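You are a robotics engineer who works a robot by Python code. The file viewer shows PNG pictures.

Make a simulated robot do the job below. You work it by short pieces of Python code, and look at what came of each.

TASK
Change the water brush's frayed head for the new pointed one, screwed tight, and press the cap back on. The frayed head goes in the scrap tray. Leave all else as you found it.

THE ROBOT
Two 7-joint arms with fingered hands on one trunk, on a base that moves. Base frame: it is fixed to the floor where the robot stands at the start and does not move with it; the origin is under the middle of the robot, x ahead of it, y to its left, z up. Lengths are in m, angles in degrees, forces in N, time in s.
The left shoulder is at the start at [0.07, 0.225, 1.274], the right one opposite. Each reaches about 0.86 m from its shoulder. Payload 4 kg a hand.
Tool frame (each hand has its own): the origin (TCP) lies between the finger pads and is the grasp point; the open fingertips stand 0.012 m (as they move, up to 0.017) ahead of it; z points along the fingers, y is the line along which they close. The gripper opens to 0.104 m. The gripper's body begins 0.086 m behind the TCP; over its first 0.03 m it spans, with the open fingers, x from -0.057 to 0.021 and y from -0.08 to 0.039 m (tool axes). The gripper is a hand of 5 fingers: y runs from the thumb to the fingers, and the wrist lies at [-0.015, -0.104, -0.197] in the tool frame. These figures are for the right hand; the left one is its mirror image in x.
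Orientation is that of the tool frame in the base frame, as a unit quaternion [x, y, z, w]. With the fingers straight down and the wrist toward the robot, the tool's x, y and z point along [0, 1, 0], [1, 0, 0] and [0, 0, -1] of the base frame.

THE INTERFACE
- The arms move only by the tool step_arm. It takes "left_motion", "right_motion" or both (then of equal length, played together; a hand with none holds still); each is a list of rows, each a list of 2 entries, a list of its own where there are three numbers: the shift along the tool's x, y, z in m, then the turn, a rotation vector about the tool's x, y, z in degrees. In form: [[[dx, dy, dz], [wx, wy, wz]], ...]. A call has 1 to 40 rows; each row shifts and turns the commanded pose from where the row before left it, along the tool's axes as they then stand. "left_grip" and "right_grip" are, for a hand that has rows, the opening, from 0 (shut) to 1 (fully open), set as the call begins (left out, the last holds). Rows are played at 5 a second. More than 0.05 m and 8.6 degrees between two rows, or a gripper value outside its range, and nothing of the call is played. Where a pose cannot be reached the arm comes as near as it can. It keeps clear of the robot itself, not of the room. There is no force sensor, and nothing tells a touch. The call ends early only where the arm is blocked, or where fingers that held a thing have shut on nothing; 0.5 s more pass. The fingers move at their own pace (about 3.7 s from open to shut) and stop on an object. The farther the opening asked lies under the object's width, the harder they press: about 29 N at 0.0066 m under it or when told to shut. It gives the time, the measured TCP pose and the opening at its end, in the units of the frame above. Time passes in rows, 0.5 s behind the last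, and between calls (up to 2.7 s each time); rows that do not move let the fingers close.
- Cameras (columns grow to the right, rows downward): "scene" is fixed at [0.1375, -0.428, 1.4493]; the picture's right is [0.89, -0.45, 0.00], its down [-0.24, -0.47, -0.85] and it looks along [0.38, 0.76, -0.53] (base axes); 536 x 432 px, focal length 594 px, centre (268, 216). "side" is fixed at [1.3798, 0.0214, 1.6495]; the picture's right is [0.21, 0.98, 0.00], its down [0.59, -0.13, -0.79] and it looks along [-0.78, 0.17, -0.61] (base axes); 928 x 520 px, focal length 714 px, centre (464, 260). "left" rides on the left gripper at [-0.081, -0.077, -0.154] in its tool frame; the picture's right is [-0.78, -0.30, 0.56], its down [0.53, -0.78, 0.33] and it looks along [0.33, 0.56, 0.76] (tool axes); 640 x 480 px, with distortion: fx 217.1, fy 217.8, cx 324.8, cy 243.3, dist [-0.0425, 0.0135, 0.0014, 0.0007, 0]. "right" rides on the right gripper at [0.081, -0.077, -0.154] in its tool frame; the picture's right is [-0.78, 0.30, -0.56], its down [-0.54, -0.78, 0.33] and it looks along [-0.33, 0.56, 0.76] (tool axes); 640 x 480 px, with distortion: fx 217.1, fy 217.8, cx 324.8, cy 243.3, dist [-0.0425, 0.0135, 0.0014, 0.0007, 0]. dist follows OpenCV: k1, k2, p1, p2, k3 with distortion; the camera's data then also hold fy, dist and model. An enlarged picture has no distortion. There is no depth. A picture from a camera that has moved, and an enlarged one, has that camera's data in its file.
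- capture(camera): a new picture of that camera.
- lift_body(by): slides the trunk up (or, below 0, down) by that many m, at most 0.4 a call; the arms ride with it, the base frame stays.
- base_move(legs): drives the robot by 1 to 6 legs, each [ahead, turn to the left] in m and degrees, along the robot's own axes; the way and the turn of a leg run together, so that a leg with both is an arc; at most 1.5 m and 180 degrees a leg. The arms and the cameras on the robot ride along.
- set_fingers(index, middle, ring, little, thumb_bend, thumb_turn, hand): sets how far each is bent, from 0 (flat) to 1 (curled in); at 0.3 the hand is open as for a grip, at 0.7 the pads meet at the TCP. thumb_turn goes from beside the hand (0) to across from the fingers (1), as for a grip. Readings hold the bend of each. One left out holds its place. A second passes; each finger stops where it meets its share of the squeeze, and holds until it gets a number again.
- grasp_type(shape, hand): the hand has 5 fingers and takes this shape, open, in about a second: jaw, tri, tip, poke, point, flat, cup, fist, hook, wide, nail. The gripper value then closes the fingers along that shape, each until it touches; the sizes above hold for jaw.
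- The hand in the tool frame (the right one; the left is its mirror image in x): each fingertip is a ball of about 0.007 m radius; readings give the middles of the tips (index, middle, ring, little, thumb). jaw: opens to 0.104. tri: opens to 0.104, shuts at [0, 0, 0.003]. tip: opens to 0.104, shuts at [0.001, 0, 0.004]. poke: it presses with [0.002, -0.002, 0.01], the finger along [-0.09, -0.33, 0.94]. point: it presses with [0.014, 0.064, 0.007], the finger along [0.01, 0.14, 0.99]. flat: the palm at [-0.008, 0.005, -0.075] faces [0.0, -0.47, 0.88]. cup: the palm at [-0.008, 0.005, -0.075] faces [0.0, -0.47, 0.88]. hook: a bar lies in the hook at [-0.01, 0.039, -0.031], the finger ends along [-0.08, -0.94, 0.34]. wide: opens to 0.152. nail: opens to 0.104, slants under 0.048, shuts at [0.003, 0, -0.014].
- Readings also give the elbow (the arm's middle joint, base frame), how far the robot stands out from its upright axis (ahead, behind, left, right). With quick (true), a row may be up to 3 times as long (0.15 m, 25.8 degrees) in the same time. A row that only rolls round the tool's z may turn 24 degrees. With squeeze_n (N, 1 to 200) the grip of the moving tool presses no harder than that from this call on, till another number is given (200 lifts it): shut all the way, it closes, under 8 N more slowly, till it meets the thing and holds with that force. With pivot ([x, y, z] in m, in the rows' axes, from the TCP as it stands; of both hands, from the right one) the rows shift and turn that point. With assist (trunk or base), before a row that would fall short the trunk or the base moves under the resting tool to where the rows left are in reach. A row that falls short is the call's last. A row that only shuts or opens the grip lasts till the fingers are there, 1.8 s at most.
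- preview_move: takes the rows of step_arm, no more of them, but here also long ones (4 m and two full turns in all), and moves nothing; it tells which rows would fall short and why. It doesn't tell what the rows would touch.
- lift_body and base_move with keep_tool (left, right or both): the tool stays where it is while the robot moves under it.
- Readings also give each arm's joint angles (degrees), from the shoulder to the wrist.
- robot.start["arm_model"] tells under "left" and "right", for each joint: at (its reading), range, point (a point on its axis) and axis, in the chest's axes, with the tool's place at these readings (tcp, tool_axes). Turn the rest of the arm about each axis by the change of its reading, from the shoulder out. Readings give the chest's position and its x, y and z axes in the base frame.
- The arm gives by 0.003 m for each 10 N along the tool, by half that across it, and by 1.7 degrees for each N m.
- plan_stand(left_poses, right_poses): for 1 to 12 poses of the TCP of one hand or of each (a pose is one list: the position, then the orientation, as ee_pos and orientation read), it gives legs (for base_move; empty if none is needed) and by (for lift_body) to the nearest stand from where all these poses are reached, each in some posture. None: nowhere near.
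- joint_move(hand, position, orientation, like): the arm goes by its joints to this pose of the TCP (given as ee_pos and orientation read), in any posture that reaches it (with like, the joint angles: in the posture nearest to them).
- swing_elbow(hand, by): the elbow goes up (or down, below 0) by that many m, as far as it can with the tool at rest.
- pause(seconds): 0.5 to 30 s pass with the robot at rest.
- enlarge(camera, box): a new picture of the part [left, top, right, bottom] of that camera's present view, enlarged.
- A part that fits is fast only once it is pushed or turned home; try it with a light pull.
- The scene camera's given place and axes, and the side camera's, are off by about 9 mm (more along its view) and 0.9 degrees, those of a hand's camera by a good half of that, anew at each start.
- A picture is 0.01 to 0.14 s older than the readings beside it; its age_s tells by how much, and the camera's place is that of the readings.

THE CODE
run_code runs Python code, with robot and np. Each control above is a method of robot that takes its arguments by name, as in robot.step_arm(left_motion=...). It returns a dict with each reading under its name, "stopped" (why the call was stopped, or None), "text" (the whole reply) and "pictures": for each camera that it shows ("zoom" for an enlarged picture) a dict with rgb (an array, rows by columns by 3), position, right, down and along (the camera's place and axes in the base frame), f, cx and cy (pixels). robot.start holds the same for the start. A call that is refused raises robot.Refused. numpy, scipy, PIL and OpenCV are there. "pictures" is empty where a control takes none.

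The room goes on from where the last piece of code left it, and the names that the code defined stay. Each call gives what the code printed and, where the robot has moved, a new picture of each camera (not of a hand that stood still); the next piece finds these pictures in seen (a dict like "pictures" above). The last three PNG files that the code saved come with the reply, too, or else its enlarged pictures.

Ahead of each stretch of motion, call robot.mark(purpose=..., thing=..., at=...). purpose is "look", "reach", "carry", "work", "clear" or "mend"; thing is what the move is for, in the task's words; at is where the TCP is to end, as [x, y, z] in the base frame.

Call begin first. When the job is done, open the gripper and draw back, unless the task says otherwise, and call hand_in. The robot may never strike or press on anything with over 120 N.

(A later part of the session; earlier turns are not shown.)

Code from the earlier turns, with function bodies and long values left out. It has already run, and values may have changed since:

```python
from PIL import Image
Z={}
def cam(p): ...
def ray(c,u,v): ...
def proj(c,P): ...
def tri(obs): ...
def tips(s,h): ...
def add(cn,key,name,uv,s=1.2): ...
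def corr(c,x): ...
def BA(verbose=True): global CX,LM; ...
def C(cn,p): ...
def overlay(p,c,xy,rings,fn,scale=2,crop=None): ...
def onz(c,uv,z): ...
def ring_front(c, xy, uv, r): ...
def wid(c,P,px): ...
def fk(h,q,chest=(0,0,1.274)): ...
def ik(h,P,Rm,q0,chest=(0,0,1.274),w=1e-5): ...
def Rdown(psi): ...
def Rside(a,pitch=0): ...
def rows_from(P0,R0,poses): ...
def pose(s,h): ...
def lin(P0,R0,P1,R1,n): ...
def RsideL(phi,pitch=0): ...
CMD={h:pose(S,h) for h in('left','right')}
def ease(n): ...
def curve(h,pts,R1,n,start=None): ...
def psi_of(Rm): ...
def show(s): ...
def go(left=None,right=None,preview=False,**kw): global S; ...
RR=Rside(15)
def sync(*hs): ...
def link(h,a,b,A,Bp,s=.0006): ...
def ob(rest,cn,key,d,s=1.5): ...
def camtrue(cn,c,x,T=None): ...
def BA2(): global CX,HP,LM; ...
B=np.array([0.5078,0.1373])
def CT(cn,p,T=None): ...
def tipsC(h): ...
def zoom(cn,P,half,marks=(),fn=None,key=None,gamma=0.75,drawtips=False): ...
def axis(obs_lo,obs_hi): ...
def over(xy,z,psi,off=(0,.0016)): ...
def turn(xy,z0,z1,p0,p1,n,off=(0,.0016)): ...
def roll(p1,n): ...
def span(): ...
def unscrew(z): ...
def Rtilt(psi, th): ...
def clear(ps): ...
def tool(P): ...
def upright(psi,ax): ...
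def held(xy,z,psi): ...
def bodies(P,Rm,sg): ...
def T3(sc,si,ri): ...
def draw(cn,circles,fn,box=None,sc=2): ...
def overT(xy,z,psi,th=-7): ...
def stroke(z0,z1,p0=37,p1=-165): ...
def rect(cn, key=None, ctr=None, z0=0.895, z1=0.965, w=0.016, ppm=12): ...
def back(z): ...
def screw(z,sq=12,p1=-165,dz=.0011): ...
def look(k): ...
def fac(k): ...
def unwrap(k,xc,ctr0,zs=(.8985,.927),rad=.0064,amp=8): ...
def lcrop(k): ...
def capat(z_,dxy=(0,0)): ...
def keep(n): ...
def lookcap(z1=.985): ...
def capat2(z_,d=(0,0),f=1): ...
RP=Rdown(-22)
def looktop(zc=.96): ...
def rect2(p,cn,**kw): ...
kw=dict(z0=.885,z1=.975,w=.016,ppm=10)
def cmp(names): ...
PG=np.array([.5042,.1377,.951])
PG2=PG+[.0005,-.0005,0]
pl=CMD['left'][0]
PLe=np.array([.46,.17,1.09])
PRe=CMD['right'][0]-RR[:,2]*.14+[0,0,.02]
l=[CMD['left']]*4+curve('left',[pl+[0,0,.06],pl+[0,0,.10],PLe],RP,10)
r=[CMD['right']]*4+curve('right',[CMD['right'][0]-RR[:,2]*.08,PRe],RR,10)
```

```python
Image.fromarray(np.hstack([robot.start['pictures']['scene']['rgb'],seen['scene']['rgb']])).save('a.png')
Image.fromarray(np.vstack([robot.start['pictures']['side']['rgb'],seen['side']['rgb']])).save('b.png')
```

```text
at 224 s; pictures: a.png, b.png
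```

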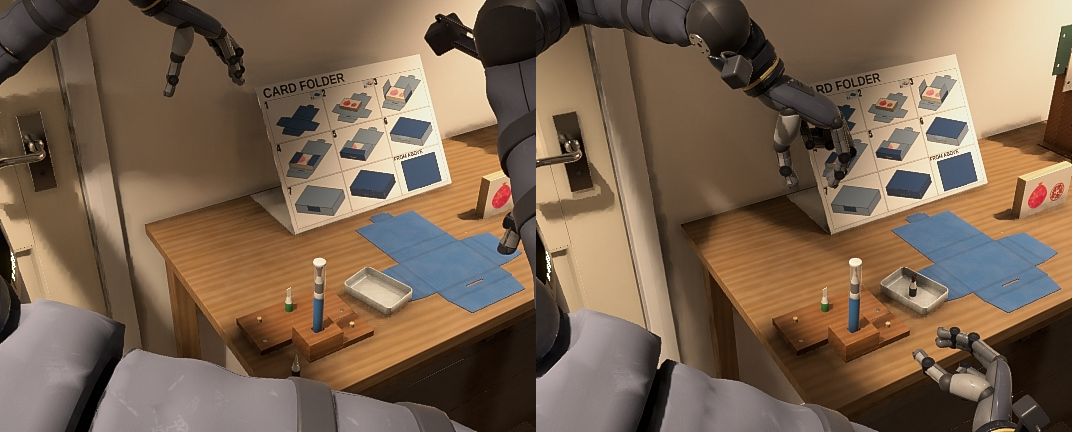

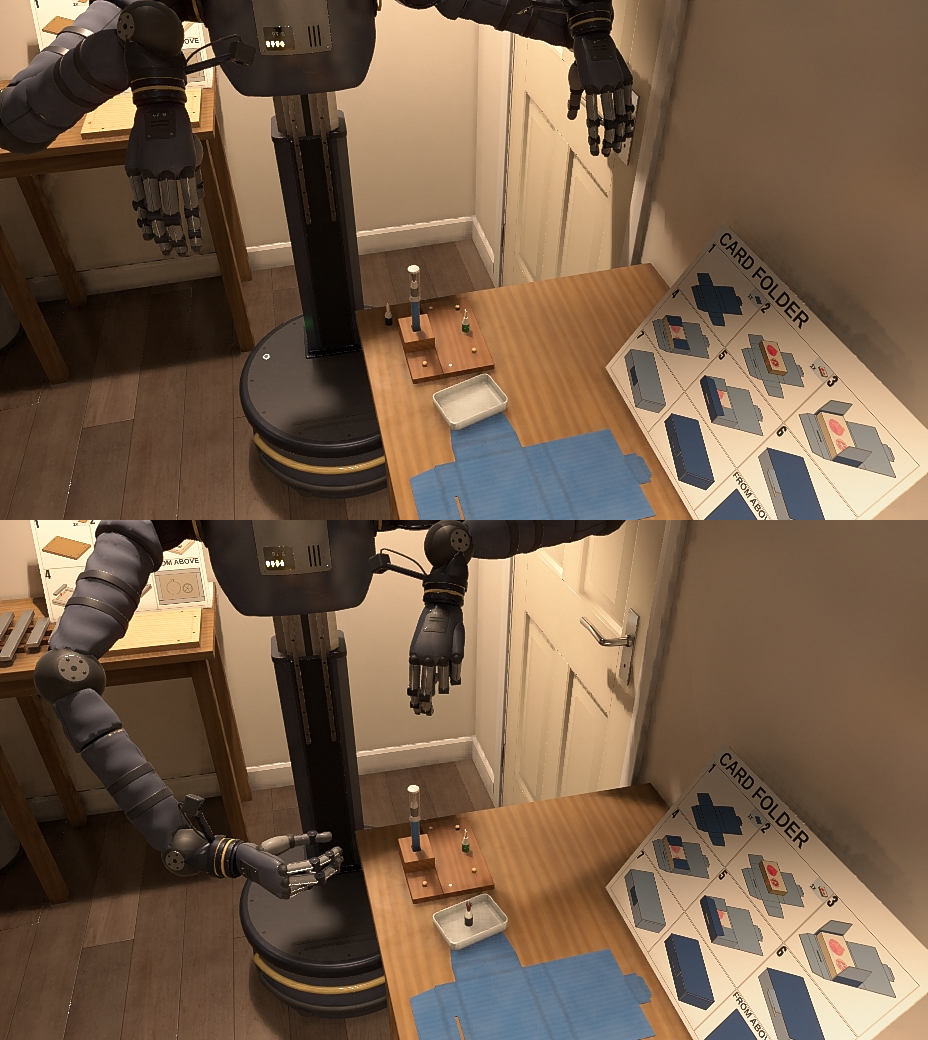

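Request:
hand_in()

```text
Handed in.
```

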